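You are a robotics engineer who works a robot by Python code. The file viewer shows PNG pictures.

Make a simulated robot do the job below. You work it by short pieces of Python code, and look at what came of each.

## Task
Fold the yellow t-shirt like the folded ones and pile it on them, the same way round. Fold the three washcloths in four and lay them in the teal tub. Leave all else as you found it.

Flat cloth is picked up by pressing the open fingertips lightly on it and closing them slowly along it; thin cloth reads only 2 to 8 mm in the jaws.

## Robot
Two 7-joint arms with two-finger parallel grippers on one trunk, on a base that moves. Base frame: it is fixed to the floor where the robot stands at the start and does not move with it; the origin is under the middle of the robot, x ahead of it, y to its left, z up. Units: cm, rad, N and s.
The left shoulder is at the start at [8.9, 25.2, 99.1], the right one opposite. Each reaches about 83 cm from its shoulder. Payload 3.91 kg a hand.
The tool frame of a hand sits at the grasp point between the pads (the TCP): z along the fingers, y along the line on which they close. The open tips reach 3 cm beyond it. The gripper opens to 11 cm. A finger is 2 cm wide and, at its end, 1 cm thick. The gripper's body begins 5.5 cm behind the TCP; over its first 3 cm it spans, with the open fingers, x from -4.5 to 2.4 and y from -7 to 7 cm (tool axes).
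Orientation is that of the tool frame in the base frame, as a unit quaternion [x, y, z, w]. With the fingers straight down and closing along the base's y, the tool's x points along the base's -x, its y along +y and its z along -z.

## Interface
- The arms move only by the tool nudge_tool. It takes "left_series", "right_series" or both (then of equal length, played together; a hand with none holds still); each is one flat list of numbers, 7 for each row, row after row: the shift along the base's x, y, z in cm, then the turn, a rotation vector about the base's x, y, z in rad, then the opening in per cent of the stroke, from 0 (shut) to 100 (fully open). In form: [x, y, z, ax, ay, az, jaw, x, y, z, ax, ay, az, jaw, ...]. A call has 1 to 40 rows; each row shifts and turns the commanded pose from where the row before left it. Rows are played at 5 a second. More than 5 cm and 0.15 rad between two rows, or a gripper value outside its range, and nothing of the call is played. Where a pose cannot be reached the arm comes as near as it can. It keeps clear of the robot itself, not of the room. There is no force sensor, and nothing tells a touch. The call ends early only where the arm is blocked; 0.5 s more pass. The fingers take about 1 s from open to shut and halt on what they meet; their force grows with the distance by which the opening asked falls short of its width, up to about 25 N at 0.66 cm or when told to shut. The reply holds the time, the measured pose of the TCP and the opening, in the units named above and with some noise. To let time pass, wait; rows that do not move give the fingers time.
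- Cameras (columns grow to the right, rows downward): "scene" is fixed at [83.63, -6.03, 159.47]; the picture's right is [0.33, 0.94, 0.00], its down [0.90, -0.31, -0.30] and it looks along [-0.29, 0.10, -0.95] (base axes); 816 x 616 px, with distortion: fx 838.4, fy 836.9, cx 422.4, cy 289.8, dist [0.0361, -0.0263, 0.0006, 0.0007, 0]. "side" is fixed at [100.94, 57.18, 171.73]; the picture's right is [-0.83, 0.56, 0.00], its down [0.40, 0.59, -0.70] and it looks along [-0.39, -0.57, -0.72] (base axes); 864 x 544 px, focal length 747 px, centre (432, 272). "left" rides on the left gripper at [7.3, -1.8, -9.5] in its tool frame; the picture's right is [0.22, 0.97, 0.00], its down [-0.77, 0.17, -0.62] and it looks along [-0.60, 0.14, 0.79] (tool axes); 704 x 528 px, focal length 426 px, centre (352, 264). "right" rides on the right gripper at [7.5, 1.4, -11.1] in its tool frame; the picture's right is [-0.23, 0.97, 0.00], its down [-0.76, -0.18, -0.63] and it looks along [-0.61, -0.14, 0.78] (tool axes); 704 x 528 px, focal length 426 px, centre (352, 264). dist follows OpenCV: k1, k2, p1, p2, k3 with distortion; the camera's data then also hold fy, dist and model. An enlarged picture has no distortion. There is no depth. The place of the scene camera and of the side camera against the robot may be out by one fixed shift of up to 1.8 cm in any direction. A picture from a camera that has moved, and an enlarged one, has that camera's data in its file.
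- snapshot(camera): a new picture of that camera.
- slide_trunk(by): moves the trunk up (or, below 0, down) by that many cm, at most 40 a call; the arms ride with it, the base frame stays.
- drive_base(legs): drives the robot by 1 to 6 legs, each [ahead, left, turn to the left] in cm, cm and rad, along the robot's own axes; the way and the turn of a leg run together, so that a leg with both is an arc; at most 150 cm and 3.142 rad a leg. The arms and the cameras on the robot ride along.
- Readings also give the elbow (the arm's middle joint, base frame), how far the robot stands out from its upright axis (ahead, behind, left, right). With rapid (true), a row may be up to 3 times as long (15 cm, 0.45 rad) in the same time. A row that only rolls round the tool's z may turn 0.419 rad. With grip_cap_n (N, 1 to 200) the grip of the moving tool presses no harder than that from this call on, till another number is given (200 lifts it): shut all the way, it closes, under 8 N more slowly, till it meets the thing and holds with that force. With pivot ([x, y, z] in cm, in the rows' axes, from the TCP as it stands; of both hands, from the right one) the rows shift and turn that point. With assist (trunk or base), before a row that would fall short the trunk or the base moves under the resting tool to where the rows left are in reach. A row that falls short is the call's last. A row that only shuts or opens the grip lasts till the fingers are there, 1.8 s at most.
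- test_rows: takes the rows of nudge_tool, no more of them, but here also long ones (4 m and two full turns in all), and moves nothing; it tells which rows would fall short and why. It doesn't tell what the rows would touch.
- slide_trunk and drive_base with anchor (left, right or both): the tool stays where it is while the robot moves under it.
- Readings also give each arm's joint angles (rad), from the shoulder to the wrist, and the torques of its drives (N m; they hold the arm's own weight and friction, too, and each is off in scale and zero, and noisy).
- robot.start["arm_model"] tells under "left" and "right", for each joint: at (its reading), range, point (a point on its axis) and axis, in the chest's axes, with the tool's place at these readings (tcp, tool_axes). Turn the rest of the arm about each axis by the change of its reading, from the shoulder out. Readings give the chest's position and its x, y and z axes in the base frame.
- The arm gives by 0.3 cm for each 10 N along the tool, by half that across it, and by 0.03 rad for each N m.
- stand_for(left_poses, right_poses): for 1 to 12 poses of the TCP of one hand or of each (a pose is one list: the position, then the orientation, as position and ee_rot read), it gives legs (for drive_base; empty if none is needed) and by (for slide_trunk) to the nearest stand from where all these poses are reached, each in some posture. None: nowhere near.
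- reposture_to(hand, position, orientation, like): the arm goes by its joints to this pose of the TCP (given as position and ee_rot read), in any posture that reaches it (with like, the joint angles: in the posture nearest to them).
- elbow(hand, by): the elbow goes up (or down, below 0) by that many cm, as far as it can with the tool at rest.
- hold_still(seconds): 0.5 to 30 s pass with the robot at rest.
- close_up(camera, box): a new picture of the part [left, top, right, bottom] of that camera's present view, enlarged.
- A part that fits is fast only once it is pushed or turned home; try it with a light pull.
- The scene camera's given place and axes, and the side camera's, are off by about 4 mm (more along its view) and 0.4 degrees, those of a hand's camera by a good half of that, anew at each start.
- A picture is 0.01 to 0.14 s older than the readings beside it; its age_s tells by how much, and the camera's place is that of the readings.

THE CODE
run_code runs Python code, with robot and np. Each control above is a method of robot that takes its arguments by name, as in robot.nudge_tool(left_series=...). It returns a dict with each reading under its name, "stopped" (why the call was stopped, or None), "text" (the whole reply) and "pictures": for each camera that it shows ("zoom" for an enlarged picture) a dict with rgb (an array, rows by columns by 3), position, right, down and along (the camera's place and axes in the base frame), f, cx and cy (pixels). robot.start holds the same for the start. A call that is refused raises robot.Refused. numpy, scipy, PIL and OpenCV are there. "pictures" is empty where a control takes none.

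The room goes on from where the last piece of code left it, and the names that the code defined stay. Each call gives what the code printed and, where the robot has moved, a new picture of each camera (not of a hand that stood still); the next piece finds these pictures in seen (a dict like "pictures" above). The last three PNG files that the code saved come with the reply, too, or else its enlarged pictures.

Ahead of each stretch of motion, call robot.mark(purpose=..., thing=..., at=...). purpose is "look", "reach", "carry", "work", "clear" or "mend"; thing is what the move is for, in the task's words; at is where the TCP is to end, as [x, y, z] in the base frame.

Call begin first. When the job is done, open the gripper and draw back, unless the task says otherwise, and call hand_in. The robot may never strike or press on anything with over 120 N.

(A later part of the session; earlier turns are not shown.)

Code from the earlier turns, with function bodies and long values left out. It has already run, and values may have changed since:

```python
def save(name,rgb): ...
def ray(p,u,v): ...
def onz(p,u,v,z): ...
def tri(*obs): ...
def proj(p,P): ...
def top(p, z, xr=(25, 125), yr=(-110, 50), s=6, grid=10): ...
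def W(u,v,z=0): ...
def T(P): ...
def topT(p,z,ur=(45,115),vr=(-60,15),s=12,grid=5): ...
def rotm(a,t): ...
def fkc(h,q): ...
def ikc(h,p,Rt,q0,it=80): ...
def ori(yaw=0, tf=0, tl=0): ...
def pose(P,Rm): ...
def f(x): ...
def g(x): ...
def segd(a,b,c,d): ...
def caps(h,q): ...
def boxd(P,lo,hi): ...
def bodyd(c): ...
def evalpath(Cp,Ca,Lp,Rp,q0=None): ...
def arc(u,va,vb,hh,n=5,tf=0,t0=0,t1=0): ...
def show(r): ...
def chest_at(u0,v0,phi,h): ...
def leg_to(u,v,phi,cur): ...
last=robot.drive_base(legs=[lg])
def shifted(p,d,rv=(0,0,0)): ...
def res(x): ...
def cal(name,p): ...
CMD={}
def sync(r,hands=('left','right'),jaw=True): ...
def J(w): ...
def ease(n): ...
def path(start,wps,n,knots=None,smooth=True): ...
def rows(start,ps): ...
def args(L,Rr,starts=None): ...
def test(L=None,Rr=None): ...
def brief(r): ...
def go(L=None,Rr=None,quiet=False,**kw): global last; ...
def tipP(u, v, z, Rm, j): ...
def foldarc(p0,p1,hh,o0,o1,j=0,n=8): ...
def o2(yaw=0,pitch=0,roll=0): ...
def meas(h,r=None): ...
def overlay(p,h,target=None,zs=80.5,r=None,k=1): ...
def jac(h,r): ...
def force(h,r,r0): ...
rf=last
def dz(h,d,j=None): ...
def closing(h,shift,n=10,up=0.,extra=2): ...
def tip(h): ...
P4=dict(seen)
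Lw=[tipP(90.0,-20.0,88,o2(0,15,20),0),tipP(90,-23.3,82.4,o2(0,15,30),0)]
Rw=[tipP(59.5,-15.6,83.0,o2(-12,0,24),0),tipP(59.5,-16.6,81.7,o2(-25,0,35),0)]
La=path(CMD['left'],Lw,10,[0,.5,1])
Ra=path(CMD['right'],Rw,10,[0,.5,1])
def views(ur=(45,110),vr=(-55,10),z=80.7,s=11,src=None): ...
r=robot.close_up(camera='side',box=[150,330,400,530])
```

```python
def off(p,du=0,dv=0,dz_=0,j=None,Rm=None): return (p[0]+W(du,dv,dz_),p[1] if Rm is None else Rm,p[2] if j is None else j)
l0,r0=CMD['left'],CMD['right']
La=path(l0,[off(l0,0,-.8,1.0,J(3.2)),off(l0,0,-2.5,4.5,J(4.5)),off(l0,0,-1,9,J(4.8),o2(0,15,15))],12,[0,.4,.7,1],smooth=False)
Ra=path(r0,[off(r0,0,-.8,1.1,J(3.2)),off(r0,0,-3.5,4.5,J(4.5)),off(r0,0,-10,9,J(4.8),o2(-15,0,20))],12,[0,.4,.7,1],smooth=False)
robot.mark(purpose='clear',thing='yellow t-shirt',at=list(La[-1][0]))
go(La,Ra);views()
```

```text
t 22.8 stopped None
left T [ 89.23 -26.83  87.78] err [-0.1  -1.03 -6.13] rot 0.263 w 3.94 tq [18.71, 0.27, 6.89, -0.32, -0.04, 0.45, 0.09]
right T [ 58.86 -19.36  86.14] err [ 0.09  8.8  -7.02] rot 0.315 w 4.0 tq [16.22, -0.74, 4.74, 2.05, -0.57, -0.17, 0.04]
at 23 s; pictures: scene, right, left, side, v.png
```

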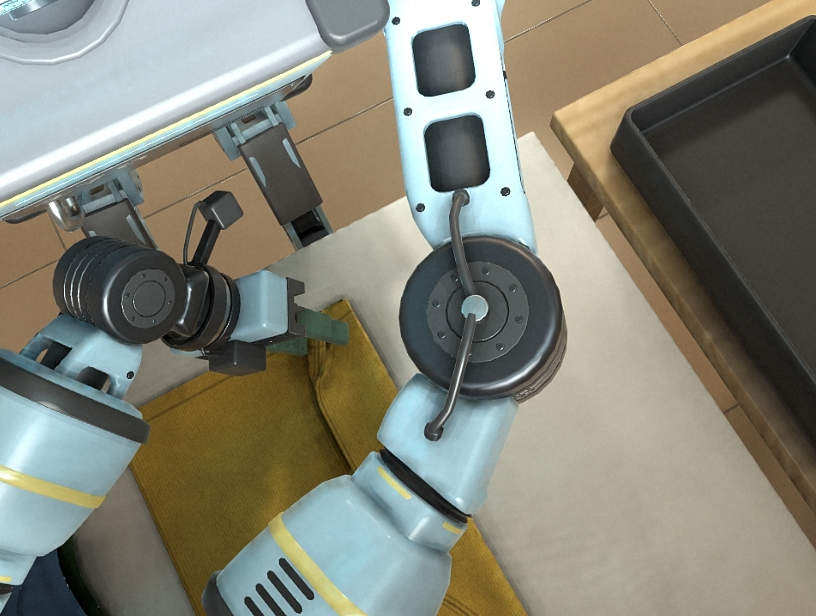

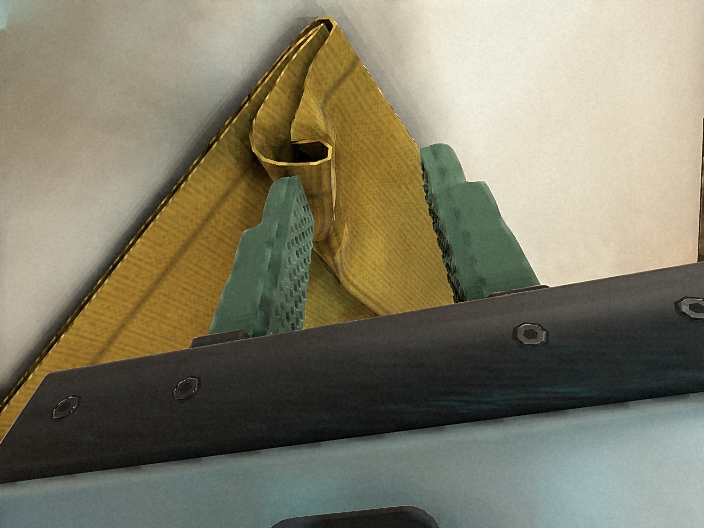

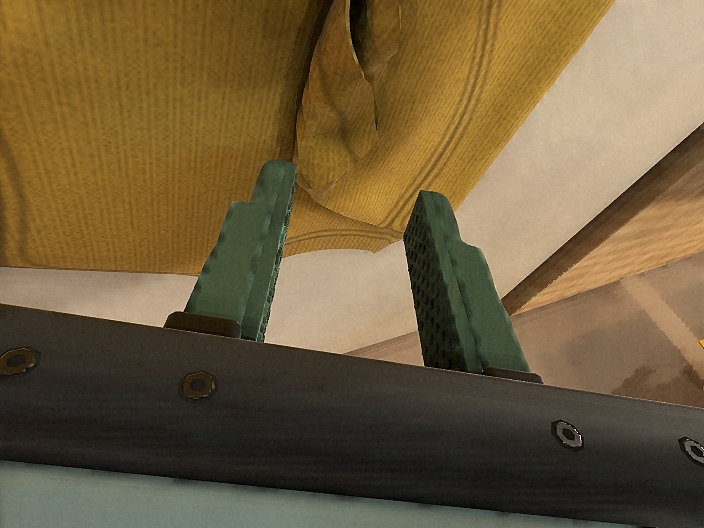

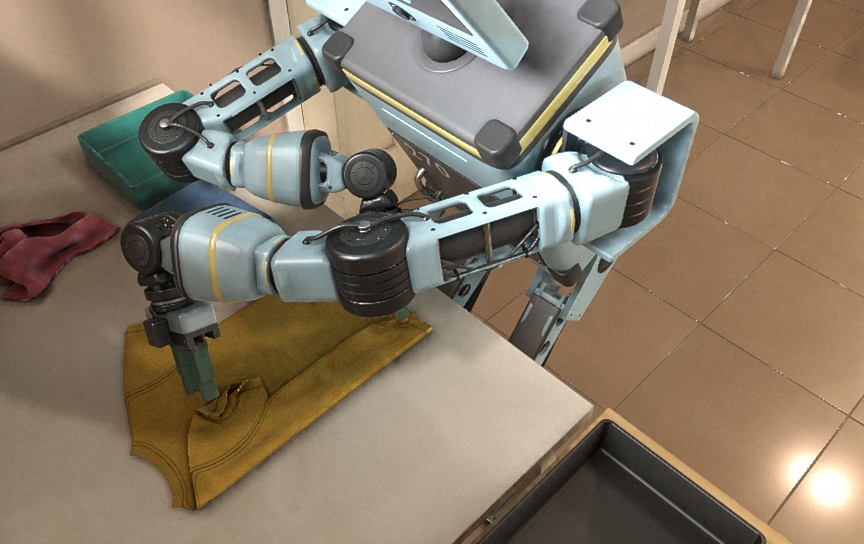

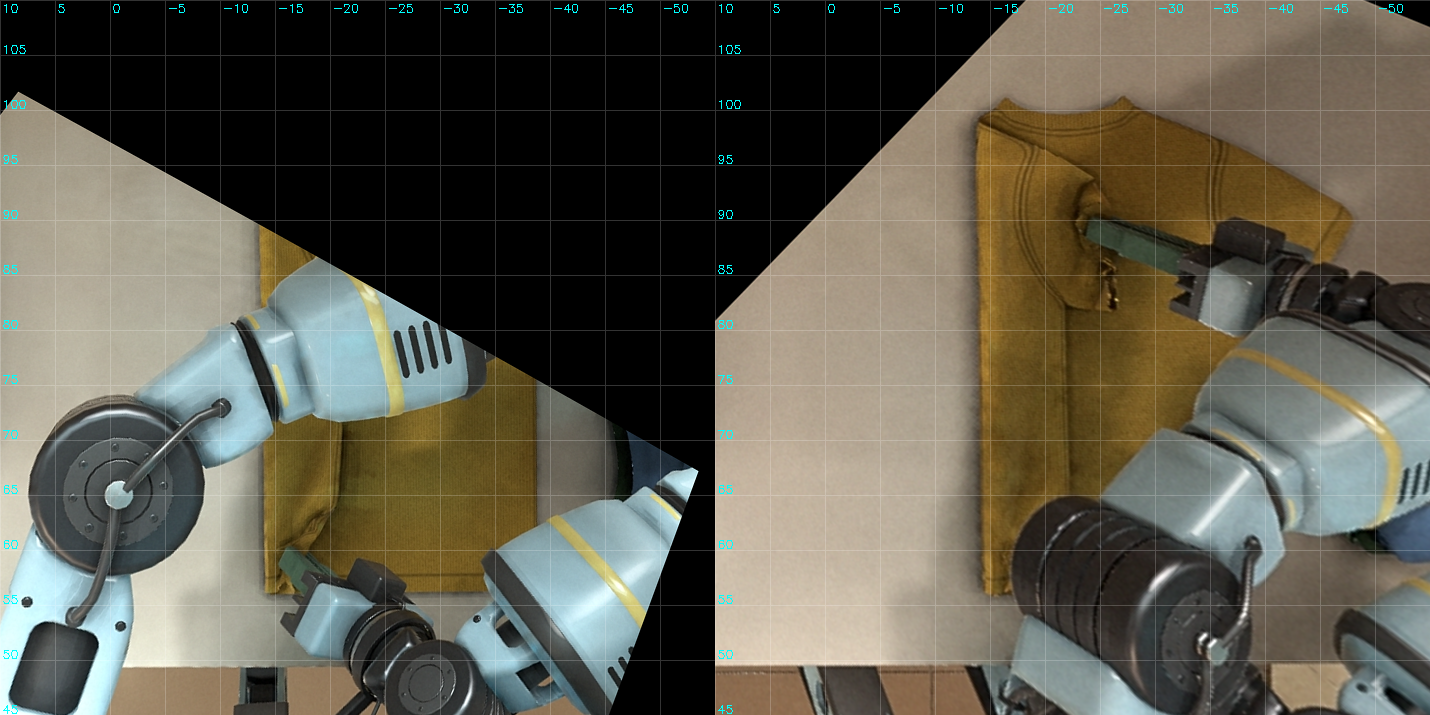

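```python
print(last['text'])
views()
r=robot.close_up(camera='side',box=[150,330,400,530]);save('c.png',r['pictures']['zoom']['rgb'])
r=robot.close_up(camera='scene',box=[240,260,440,460]);save('d.png',r['pictures']['zoom']['rgb'])
```

```text
t: 22.8
left_position: [92.49, -11.25, 87.78]
left_ee_rot: [-0.116, 0.951, 0.267, 0.105]
left_gripper_width: 3.94
left_joint angles: [2.054, -0.26, -1.792, 0.934, -1.881, 1.789, -1.885]
left_joint torques: [18.71, 0.27, 6.89, -0.32, -0.04, 0.45, 0.09]
left_elbow: [71.51, 2.81, 109.1]
right_position: [61.3, -9.06, 86.14]
right_ee_rot: [0.125, 0.945, 0.299, 0.041]
right_gripper_width: 4.0
right_joint angles: [1.817, 0.298, -1.775, 2.508, -2.498, 1.337, -0.428]
right_joint torques: [16.22, -0.74, 4.74, 2.05, -0.57, -0.17, 0.04]
right_elbow: [79.1, -42.49, 101.5]
right hand out of reach, approached as far as the arm can: row 7 (row 7: joint 4 at its end (1 is at the shoulder); short by 1.3 cm and 0.0 rad)
left joints allow a turn about the tool's z of: [1.047, -5.061]
right joints allow a turn about the tool's z of: [4.363, -2.793]
trunk travel left (down, up): [-37.0, 14.4]
robot x, y, heading: [35.72, -17.78, 0.167]
stands out: [60.0, 30.0, 32.0, 40.0]
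chest position: [41.09, -16.33, 111.61]
chest axes: [[0.86, 0.1448, -0.4894], [-0.166, 0.9861, 0.0], [0.4826, 0.0813, 0.8721]]
at 23 s; pictures: v.png, c.png, d.png
```

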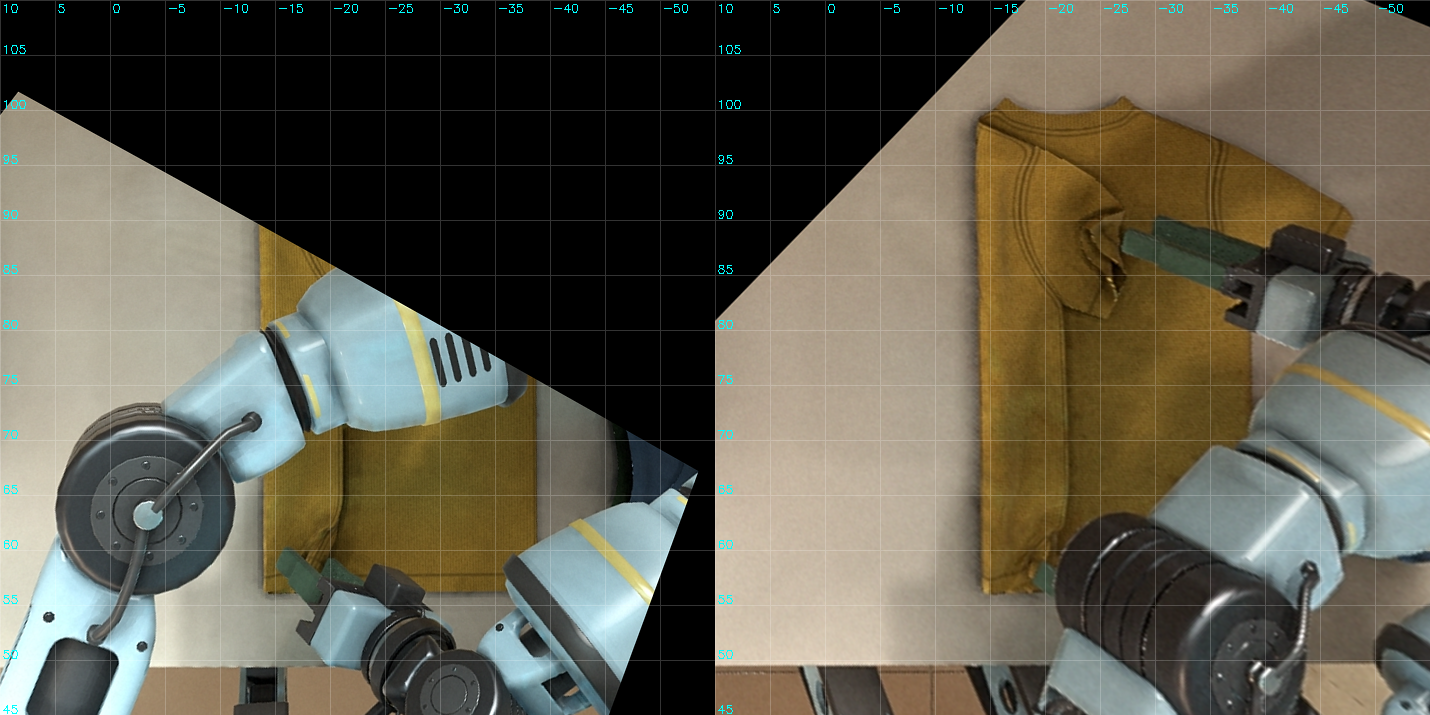

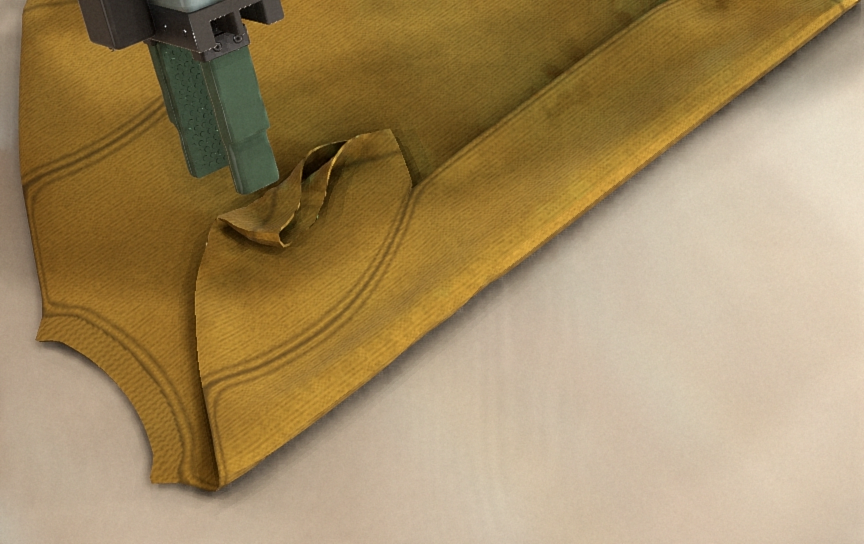

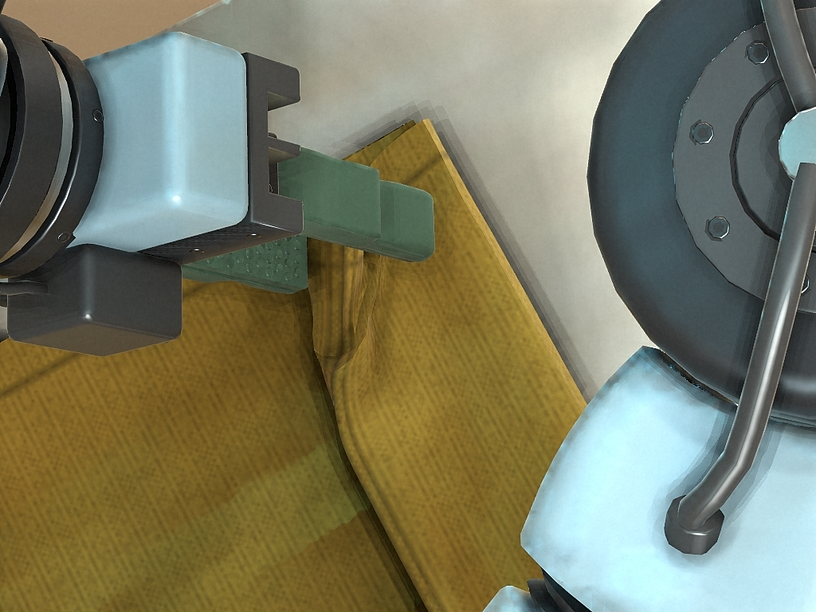

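```python
def resync(hands=('left','right')):
    for h in hands:
        P,Rm,w=meas(h);CMD[h]=(P,Rm,CMD[h][2] if CMD[h][2]==0 else J(w))
def go(L=None,Rr=None,quiet=False,**kw):
    global last
    last=robot.nudge_tool(**args(L,Rr),**kw)
    if L:CMD['left']=L[-1]
    if Rr:CMD['right']=Rr[-1]
    bad=[l for l in last['text'].split('\n') if 'reach' in l or 'short' in l or 'block' in l]
    if not quiet or last['stopped'] or bad:brief(last)
    if bad or last['stopped']:
        print('!!',bad,last['stopped']);resync();raise SystemExit('fell short')
    return last
def ok(L=None,Rr=None):
    t=robot.test_rows(**args(L,Rr))['text']
    if not t.startswith('every'):print('TEST',t);return False
    return True
resync()
print(tip('left'),tip('right'))
ol=o2(0,10,5);orr=o2(-5,0,5)
Lw=[tipP(88.8,-21,85.3,o2(0,12,15),J(1.5)),tipP(88.3,-19.8,82.6,ol,0),tipP(88.3,-21.3,82.0,ol,0),tipP(88.8,-30.5,81.75,ol,0),tipP(88.8,-31,85,ol,0)]
Rw=[tipP(58.3,-15.5,84.3,o2(-15,0,18),J(1.5)),tipP(57.9,-14.6,82.0,orr,0),tipP(57.8,-15.6,81.4,orr,0),tipP(57.3,-22.5,81.15,orr,0),tipP(57.3,-24,84.5,orr,0)]
kn=[0,.2,.4,.5,.88,1]
La=path(CMD['left'],Lw,24,kn,smooth=False);Ra=path(CMD['right'],Rw,24,kn,smooth=False)
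if ok(La,Ra):
    robot.mark(purpose='work',thing='yellow t-shirt',at=list(La[-1][0]))
    go(La,Ra);views(src=last['pictures'])
```

```text
[ 89.9  -25.33  85.27] [ 59.6  -17.8   83.69]
t 27.9 stopped None
left T [ 88.33 -31.32  88.  ] err [ 0.05 -0.06  0.06] rot 0.007 w 0.0 tq [18.35, -0.89, 7.91, 0.56, 0.15, 0.09, 0.06]
right T [ 57.22 -24.39  87.46] err [-0.05 -0.13 -0.03] rot 0.005 w 0.0 tq [17.72, 0.08, 5.21, 0.22, 0.0, -0.06, -0.06]
at 28 s; pictures: scene, right, left, side, v.png
```

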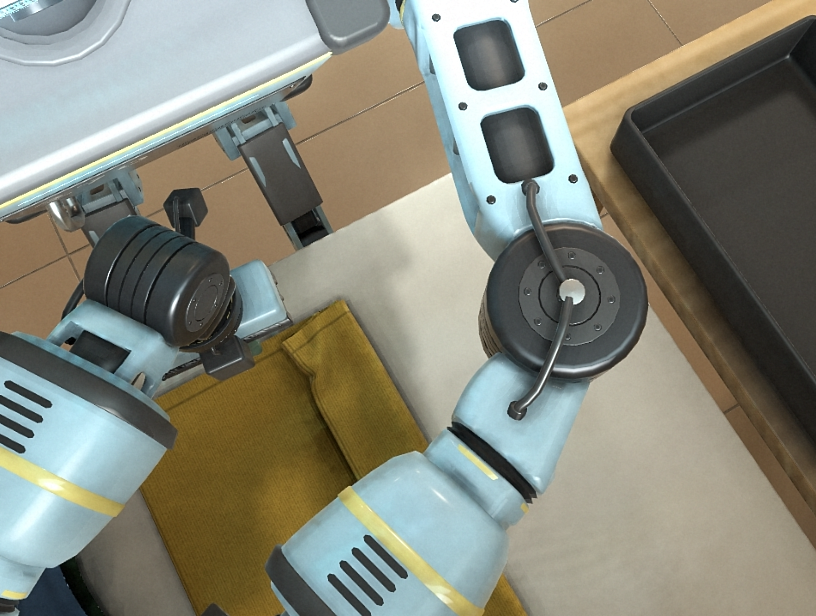

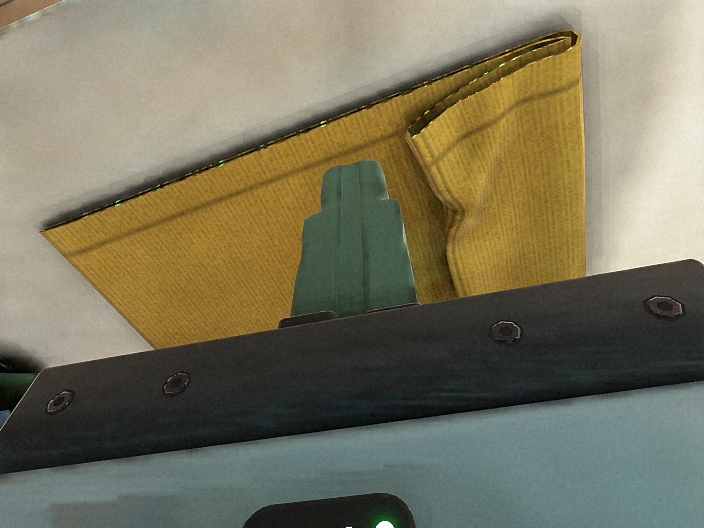

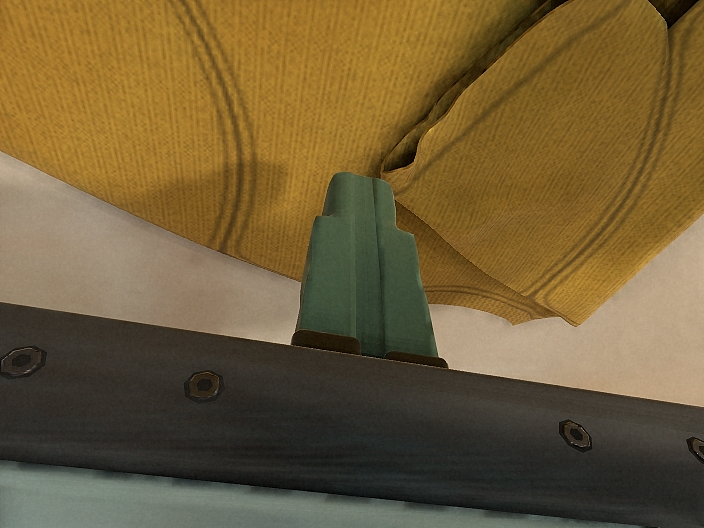

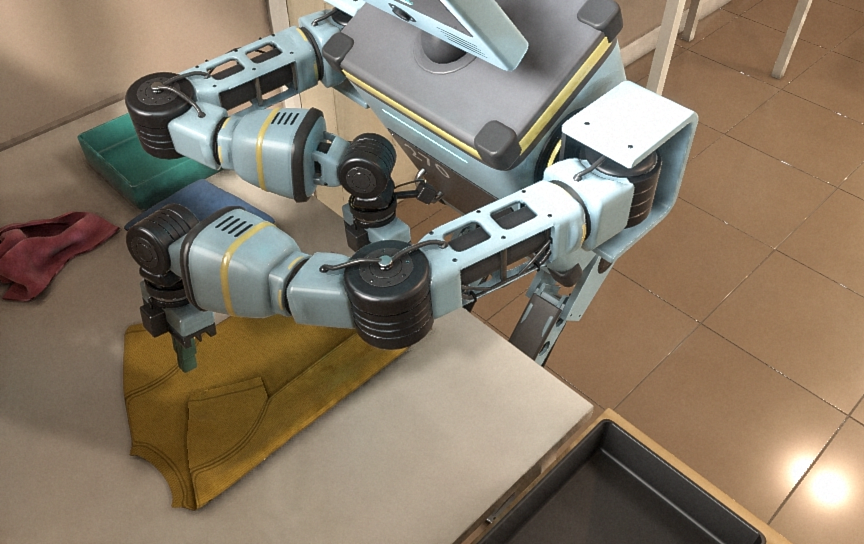

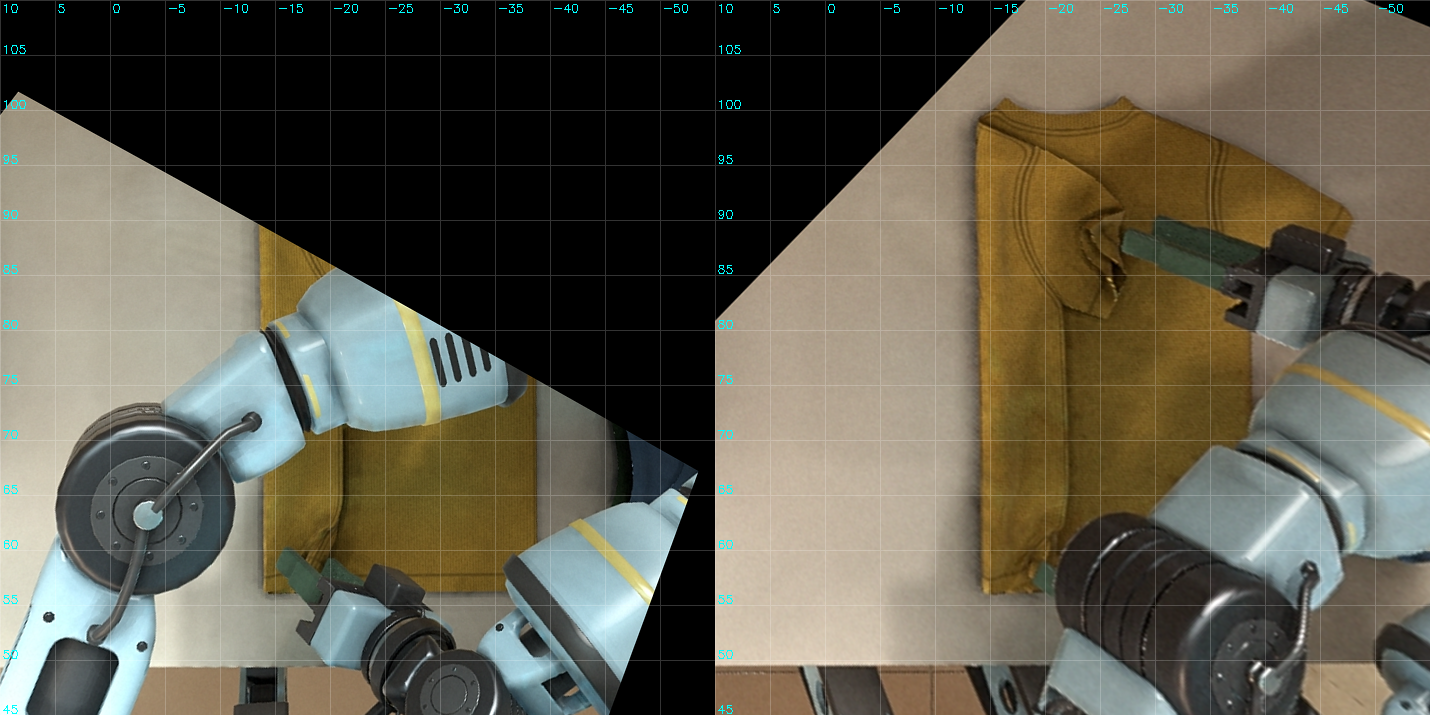

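```python
def snap(c): return robot.snapshot(camera=c)['pictures'][c]
def views(ur=(45,110),vr=(-55,10),z=80.7,s=11,name='v.png'):
    a=topT(cal('scene',snap('scene')),z,ur,vr,s);b=topT(cal('side',snap('side')),z,ur,vr,s)
    save(name,np.hstack([a,b]))
views()
P5=dict(seen)
print('hemR',T(onz(P5['right'],40,231,80.3)),'fold',T(onz(P5['right'],578,33,80.5)))
sdc=cal('side',P5['side'])
print('sleeveR',T(onz(sdc,124,331,80.6)),T(onz(sdc,128,324,80.6)))
oR=o2(0,15);oL=o2(-35,0)
gR=tipP(90.0,-44.3,82.6,oR,J(4.2));gL=tipP(58.4,-35.6,82.6,oL,J(4.0))
Lw=[tipP(84,-22,88,o2(-5,8,3),J(1.5)),tipP(72,-17,88.5,o2(-15,3,0),J(3)),tipP(61,-26,87,o2(-30,0,0),J(4)),gL]
Rw=[tipP(60,-38,88,o2(-3,3,2),J(1.5)),tipP(70,-50,89.5,o2(0,10,0),J(3)),tipP(85,-47,87.5,oR,J(4.2)),gR]
kn=[0,.25,.5,.78,1]
La=path(CMD['left'],Lw,24,kn);Ra=path(CMD['right'],Rw,24,kn)
print(ok(La,Ra))
def clear(La,Ra):
    Cp=np.array(last['chest position']);Ca=np.array(last['chest axes']).T
    n=max(len(La or []),len(Ra or []))
    La=La or [CMD['left']]*n;Ra=Ra or [CMD['right']]*n
    return evalpath(Cp,Ca,[p[:2] for p in La],[p[:2] for p in Ra],{h:np.array(last[h+'_joint angles']) for h in('left','right')})
print(clear(La,Ra))
```

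```text
hemR [ 56.21 -39.05  80.3 ] fold [ 56.09 -13.79  80.5 ]
sleeveR [ 91.12 -47.61  80.6 ] [ 89.96 -48.48  80.6 ]
TEST right hand would fall short: row 4, 5, 6, 7, 8, 9, 10 (row 4: joint 4 at its end (1 is at the shoulder); short by 1.7 cm and 0.017 rad; another posture of the arm reaches the last pose; with assist the robot looks for a place from which the rows are in reach)
False
(5.6, 7.8, 0.9, 1.16, 1.62)
at 28 s; pictures: scene, side, v.png
```

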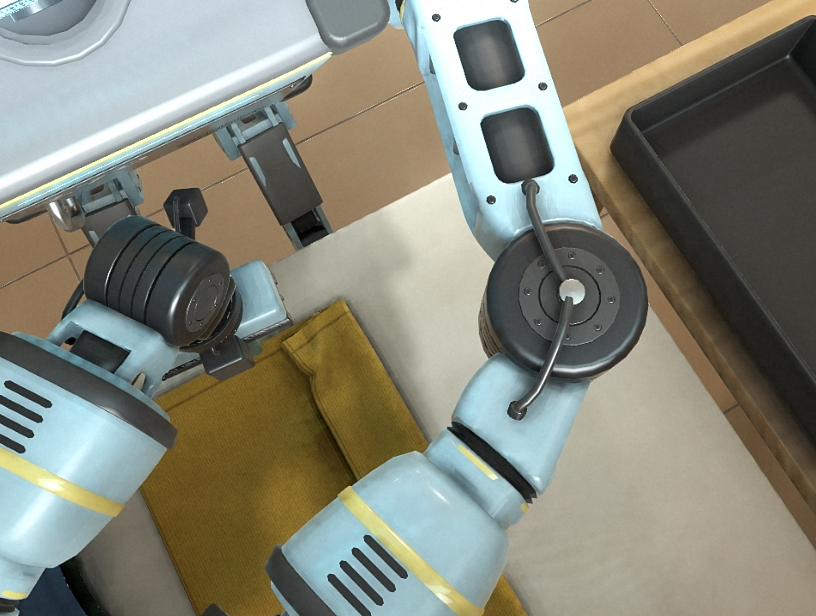

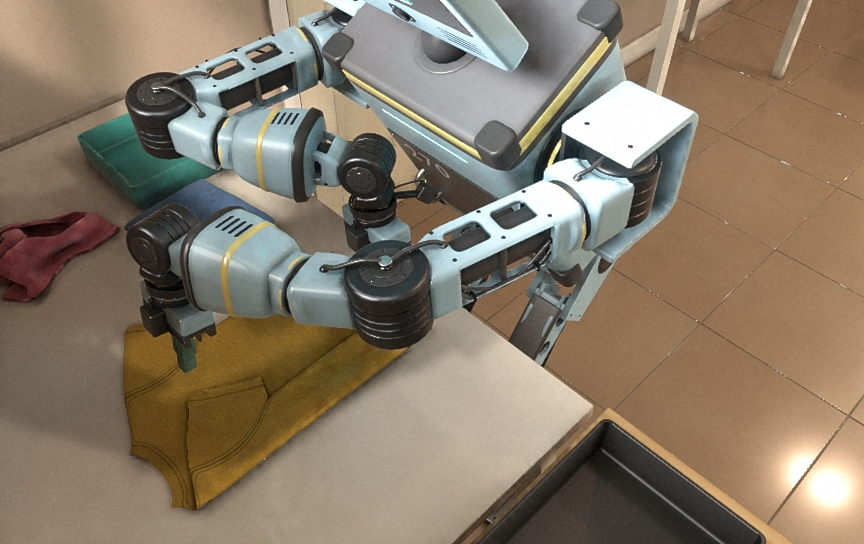

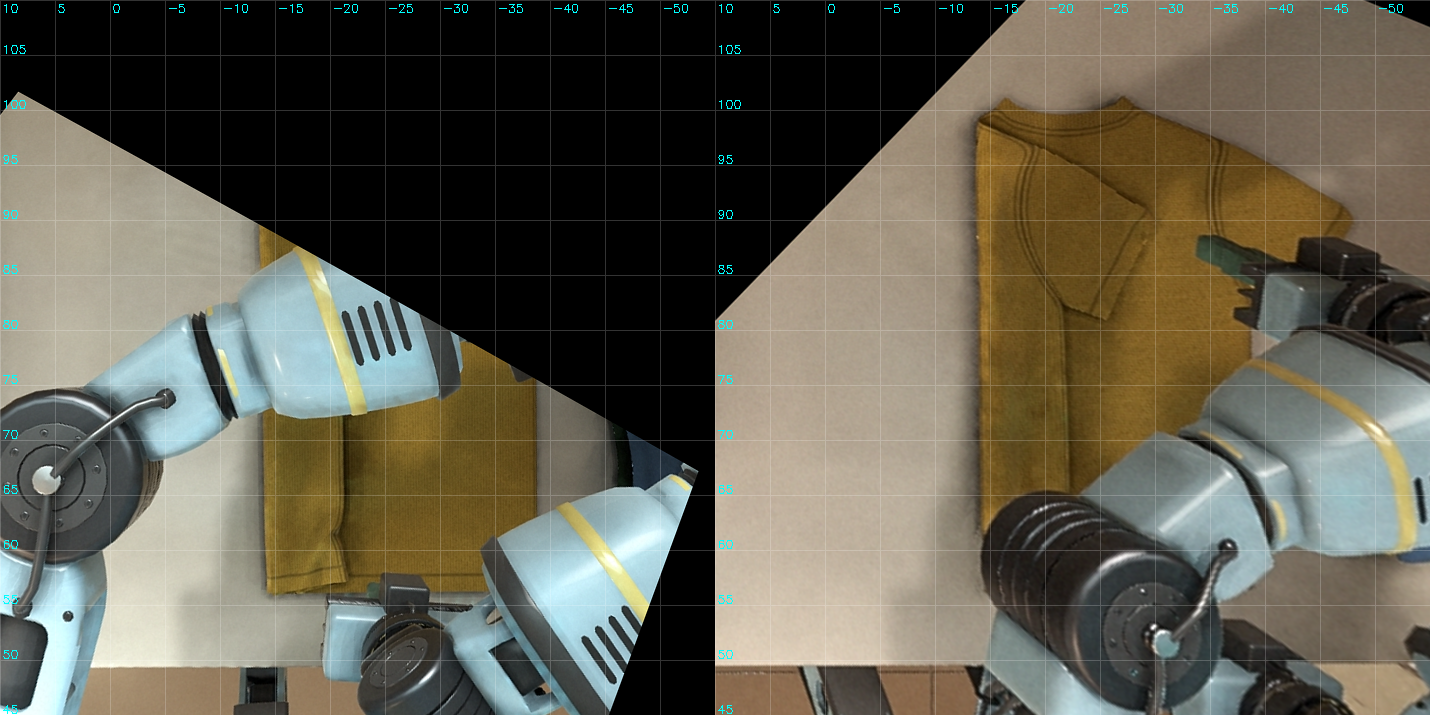

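```python
Lw=[tipP(86,-20,88,o2(-5,8,3),J(1.5)),tipP(74,-13,88.5,o2(-15,3,0),J(3)),tipP(62,-24,87,o2(-30,0,0),J(4)),gL]
Rw=[tipP(65,-35,88,o2(-3,0,2),J(1.5)),tipP(75,-47,89.5,o2(0,5,0),J(3)),tipP(86,-46.5,87.5,oR,J(4.2)),gR]
La=path(CMD['left'],Lw,24,kn);Ra=path(CMD['right'],Rw,24,kn)
c=clear(La,Ra);print(c)
if ok(La,Ra):
    robot.mark(purpose='reach',thing='yellow t-shirt',at=list(gR[0]))
    go(La,Ra)
    save('a.png',overlay(snap('left'),'left'));save('b.png',overlay(snap('right'),'right'))
```

```text
(0.0, 8.6, 1.6, 1.15, 1.61)
t 33.1 stopped None
left T [ 58.42 -35.66  85.64] err [ 0.02 -0.06  0.04] rot 0.004 w 3.97 tq [12.49, -1.08, 8.99, 2.05, 0.23, -0.05, 0.13]
right T [ 89.16 -44.36  85.47] err [-0.06 -0.06 -0.03] rot 0.007 w 4.19 tq [24.92, 1.06, 7.1, 0.22, -0.24, -0.1, 0.03]
at 33 s; pictures: scene, right, left, side, a.png, b.png
```

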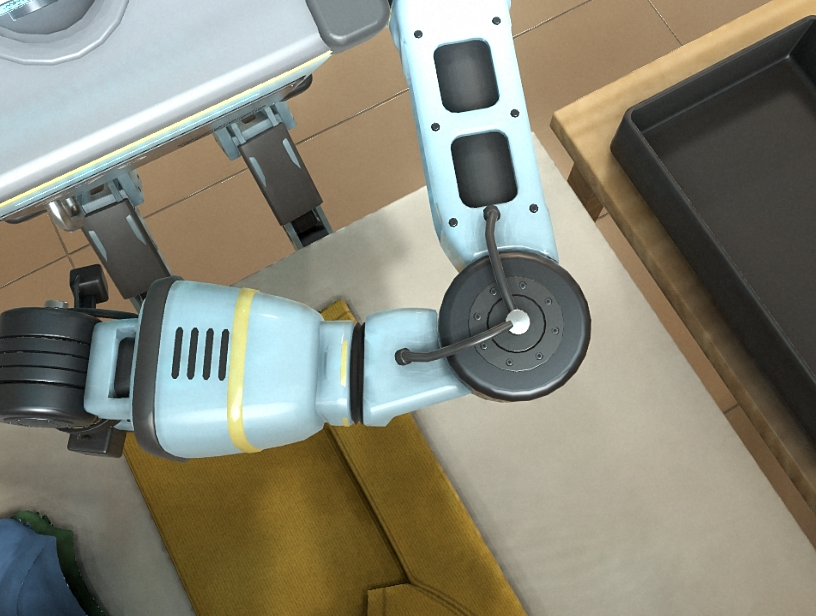

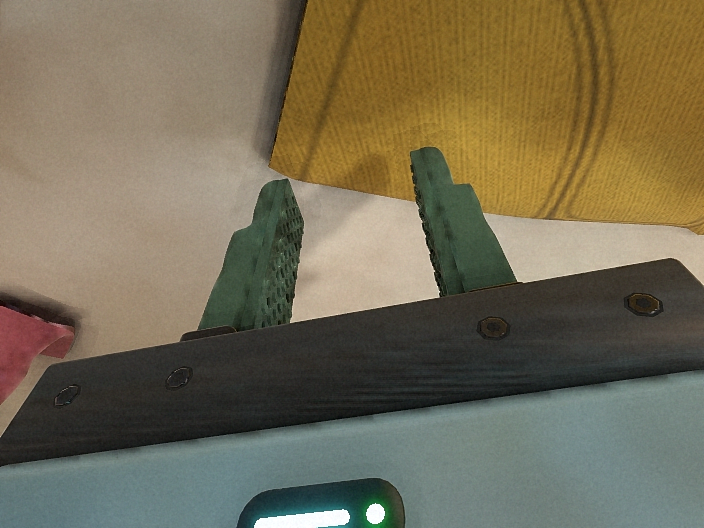

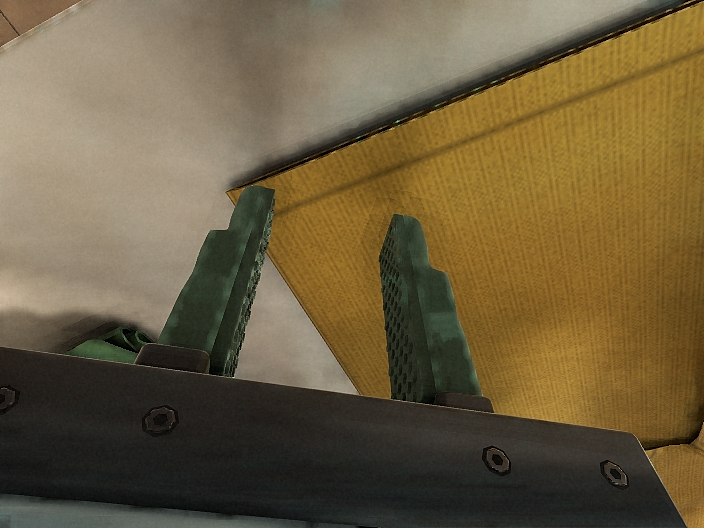

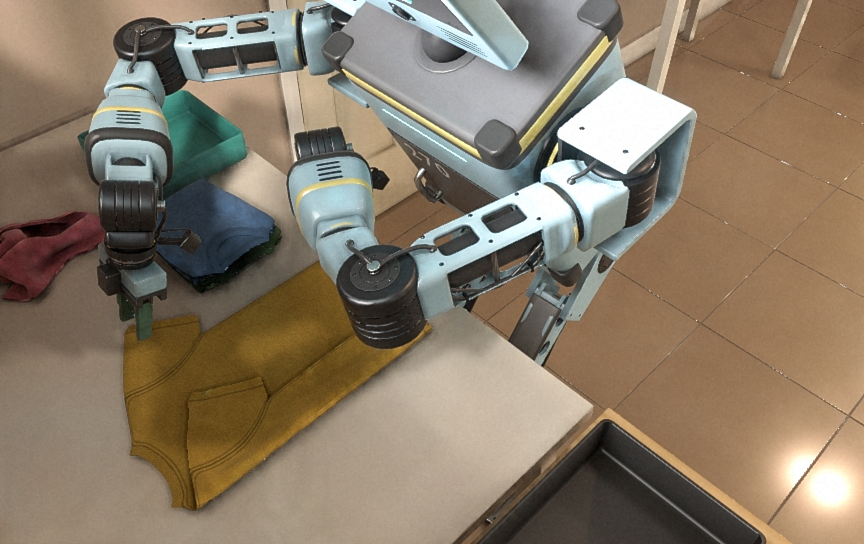

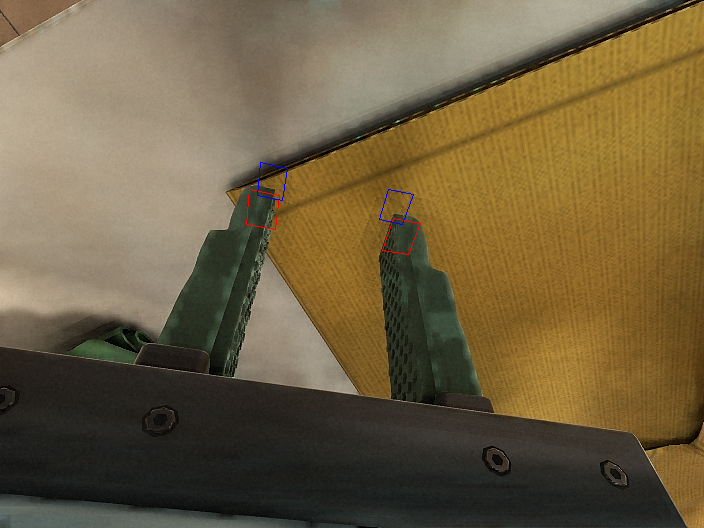

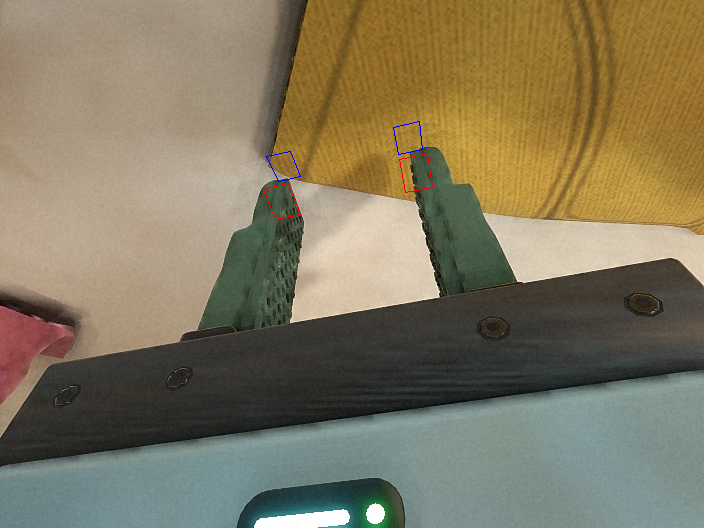

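```python
def touch(hands,step=.25,n=6,thr=.16,want=.14):
    # lower until the reading lags the command; returns the z of contact
    done={}
    for k in range(n):
        act=[h for h in hands if h not in done]
        if not act:break
        go([dz('left',-step)] if 'left' in act else None,[dz('right',-step)] if 'right' in act else None,quiet=True)
        for h in act:
            e=last[h+'_position'][2]-CMD[h][0][2];F=force(h,last,rf)[2]
            print(h,'tipz',round(tip(h)[2],2),'lag',round(e,2),'F',round(F,1))
            if e>thr and F>2 or F>4.5:done[h]=e
    return {h:max(0,e-want-.03) for h,e in done.items()}
gR=tipP(89.7,-44.3,80.8,oR,J(4.2));gL=tipP(58.9,-36.1,80.8,oL,J(4.0))
go(path(CMD['left'],[gL],4),path(CMD['right'],[gR],4),quiet=True);rf=last
up=touch(('left','right'));print(up)
if len(up)==2:
    robot.mark(purpose='work',thing='yellow t-shirt',at=list(CMD['right'][0]))
    go(closing('left',oL[:,1]*2.0,up=up['left']),closing('right',oR[:,1]*2.1,up=up['right']))
    print(tip('left'),tip('right'))
```

```text
left tipz 80.55 lag 0.08 F 0.9
right tipz 80.55 lag -0.01 F 0.7
left tipz 80.3 lag 0.17 F 2.6
right tipz 80.3 lag -0.01 F -0.6
right tipz 80.05 lag 0.15 F 4.2
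right tipz 79.8 lag 0.37 F 10.2
{'left': 1.6930901125533637e-15, 'right': 0.20222252113278386}
t 39.1 stopped None
left T [ 60.09 -34.54  83.5 ] err [ 0.04 -0.08  0.2 ] rot 0.004 w 0.37 tq [13.07, -1.02, 7.75, 1.66, 0.39, 0.2, 0.08]
right T [ 88.87 -42.33  83.09] err [-0.05 -0.13  0.19] rot 0.003 w 0.37 tq [21.52, 0.13, 5.82, 0.12, 0.05, -0.16, -0.01]
[ 60.05 -34.46  80.3 ] [ 89.7 -42.2  80. ]
at 39 s; pictures: scene, right, left, side
```

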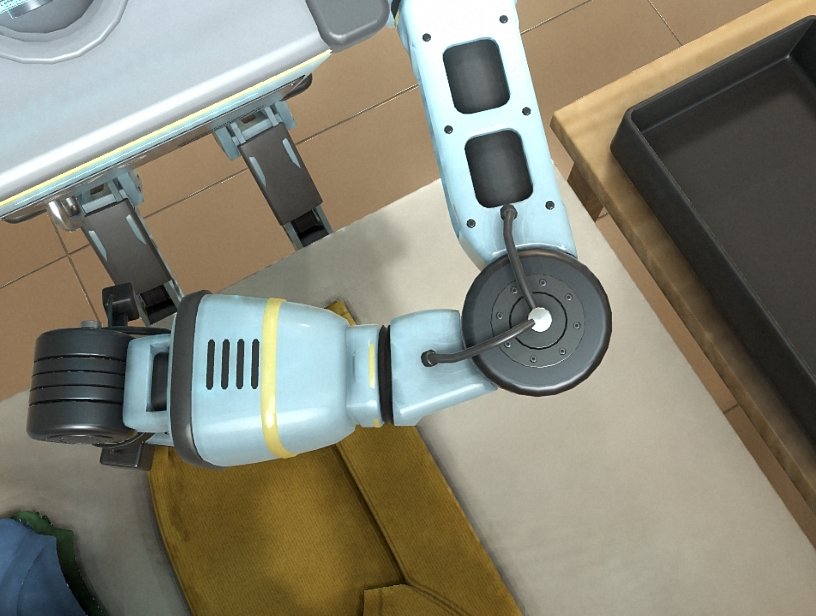

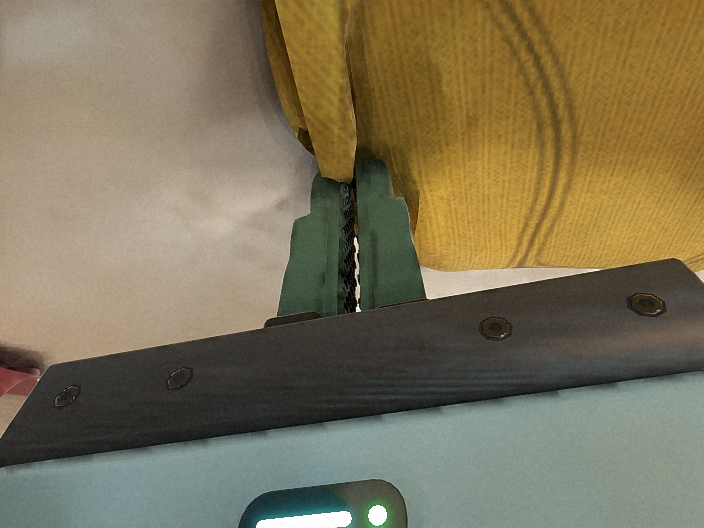

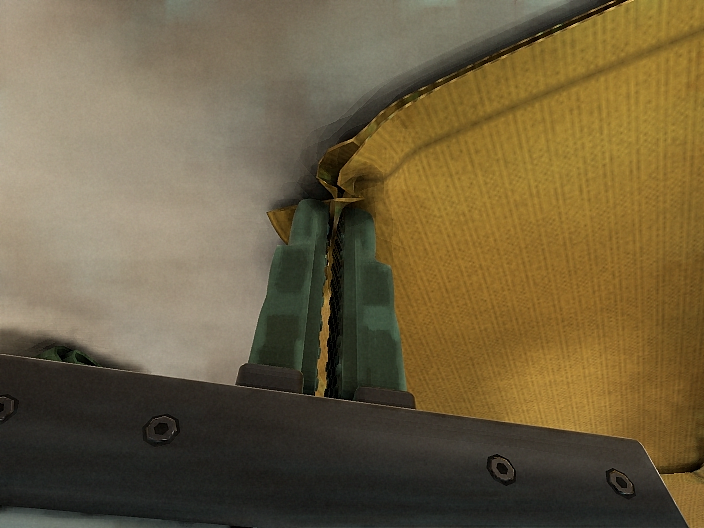

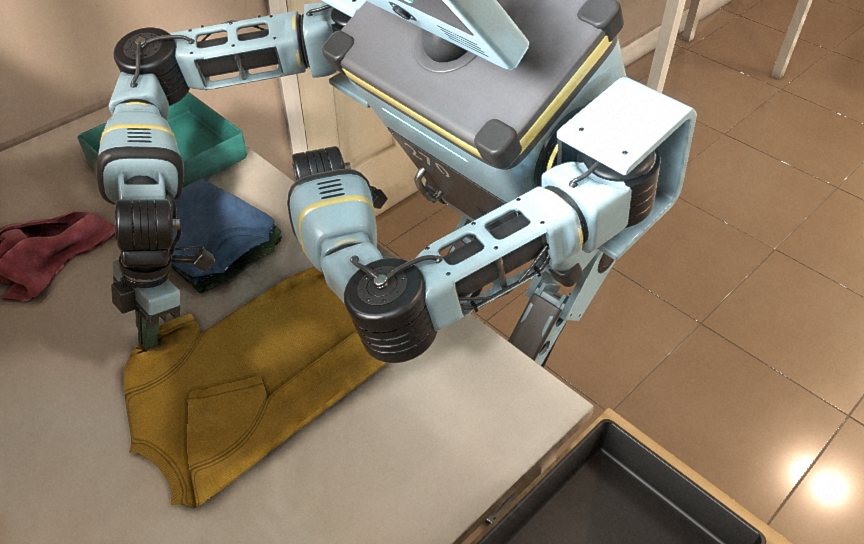

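```python
Rw=[tipP(89.7,-40.8,85.3,o2(0,15,0),0),tipP(89.7,-36.3,89,o2(0,15,-5),0),tipP(89.7,-31.3,89.8,o2(0,15,-10),0),tipP(89.7,-26,87.3,o2(0,15,-20),0),tipP(89.7,-22.8,82.7,o2(0,15,-30),0)]
Lw=[tipP(59.9,-34.2,82.2,o2(-25,0,0),0),tipP(59.8,-33.3,83.4,o2(-12,0,-5),0),tipP(59.7,-32,83.8,o2(0,0,-12),0),tipP(59.6,-30.7,83.2,o2(12,0,-22),0),tipP(59.5,-29.8,82.1,o2(25,0,-32),0)]
kn=[0,.18,.36,.53,.75,1]
La=path(CMD['left'],Lw,18,kn);Ra=path(CMD['right'],Rw,18,kn)
if ok(La,Ra):
    robot.mark(purpose='work',thing='yellow t-shirt',at=list(Ra[-1][0]))
    go(La,Ra);views()
```

```text
t 44.9 stopped None
left T [ 58.89 -28.41  84.67] err [ 0.07 -0.05  0.03] rot 0.006 w 0.34 tq [12.23, -1.23, 7.47, 3.94, -0.06, -0.38, 0.05]
right T [ 88.87 -21.36  85.16] err [-0.16 -0.06 -0.05] rot 0.003 w 0.34 tq [27.14, 0.58, 4.58, -1.47, -0.4, 0.21, 0.02]
at 45 s; pictures: scene, right, left, side, v.png
```

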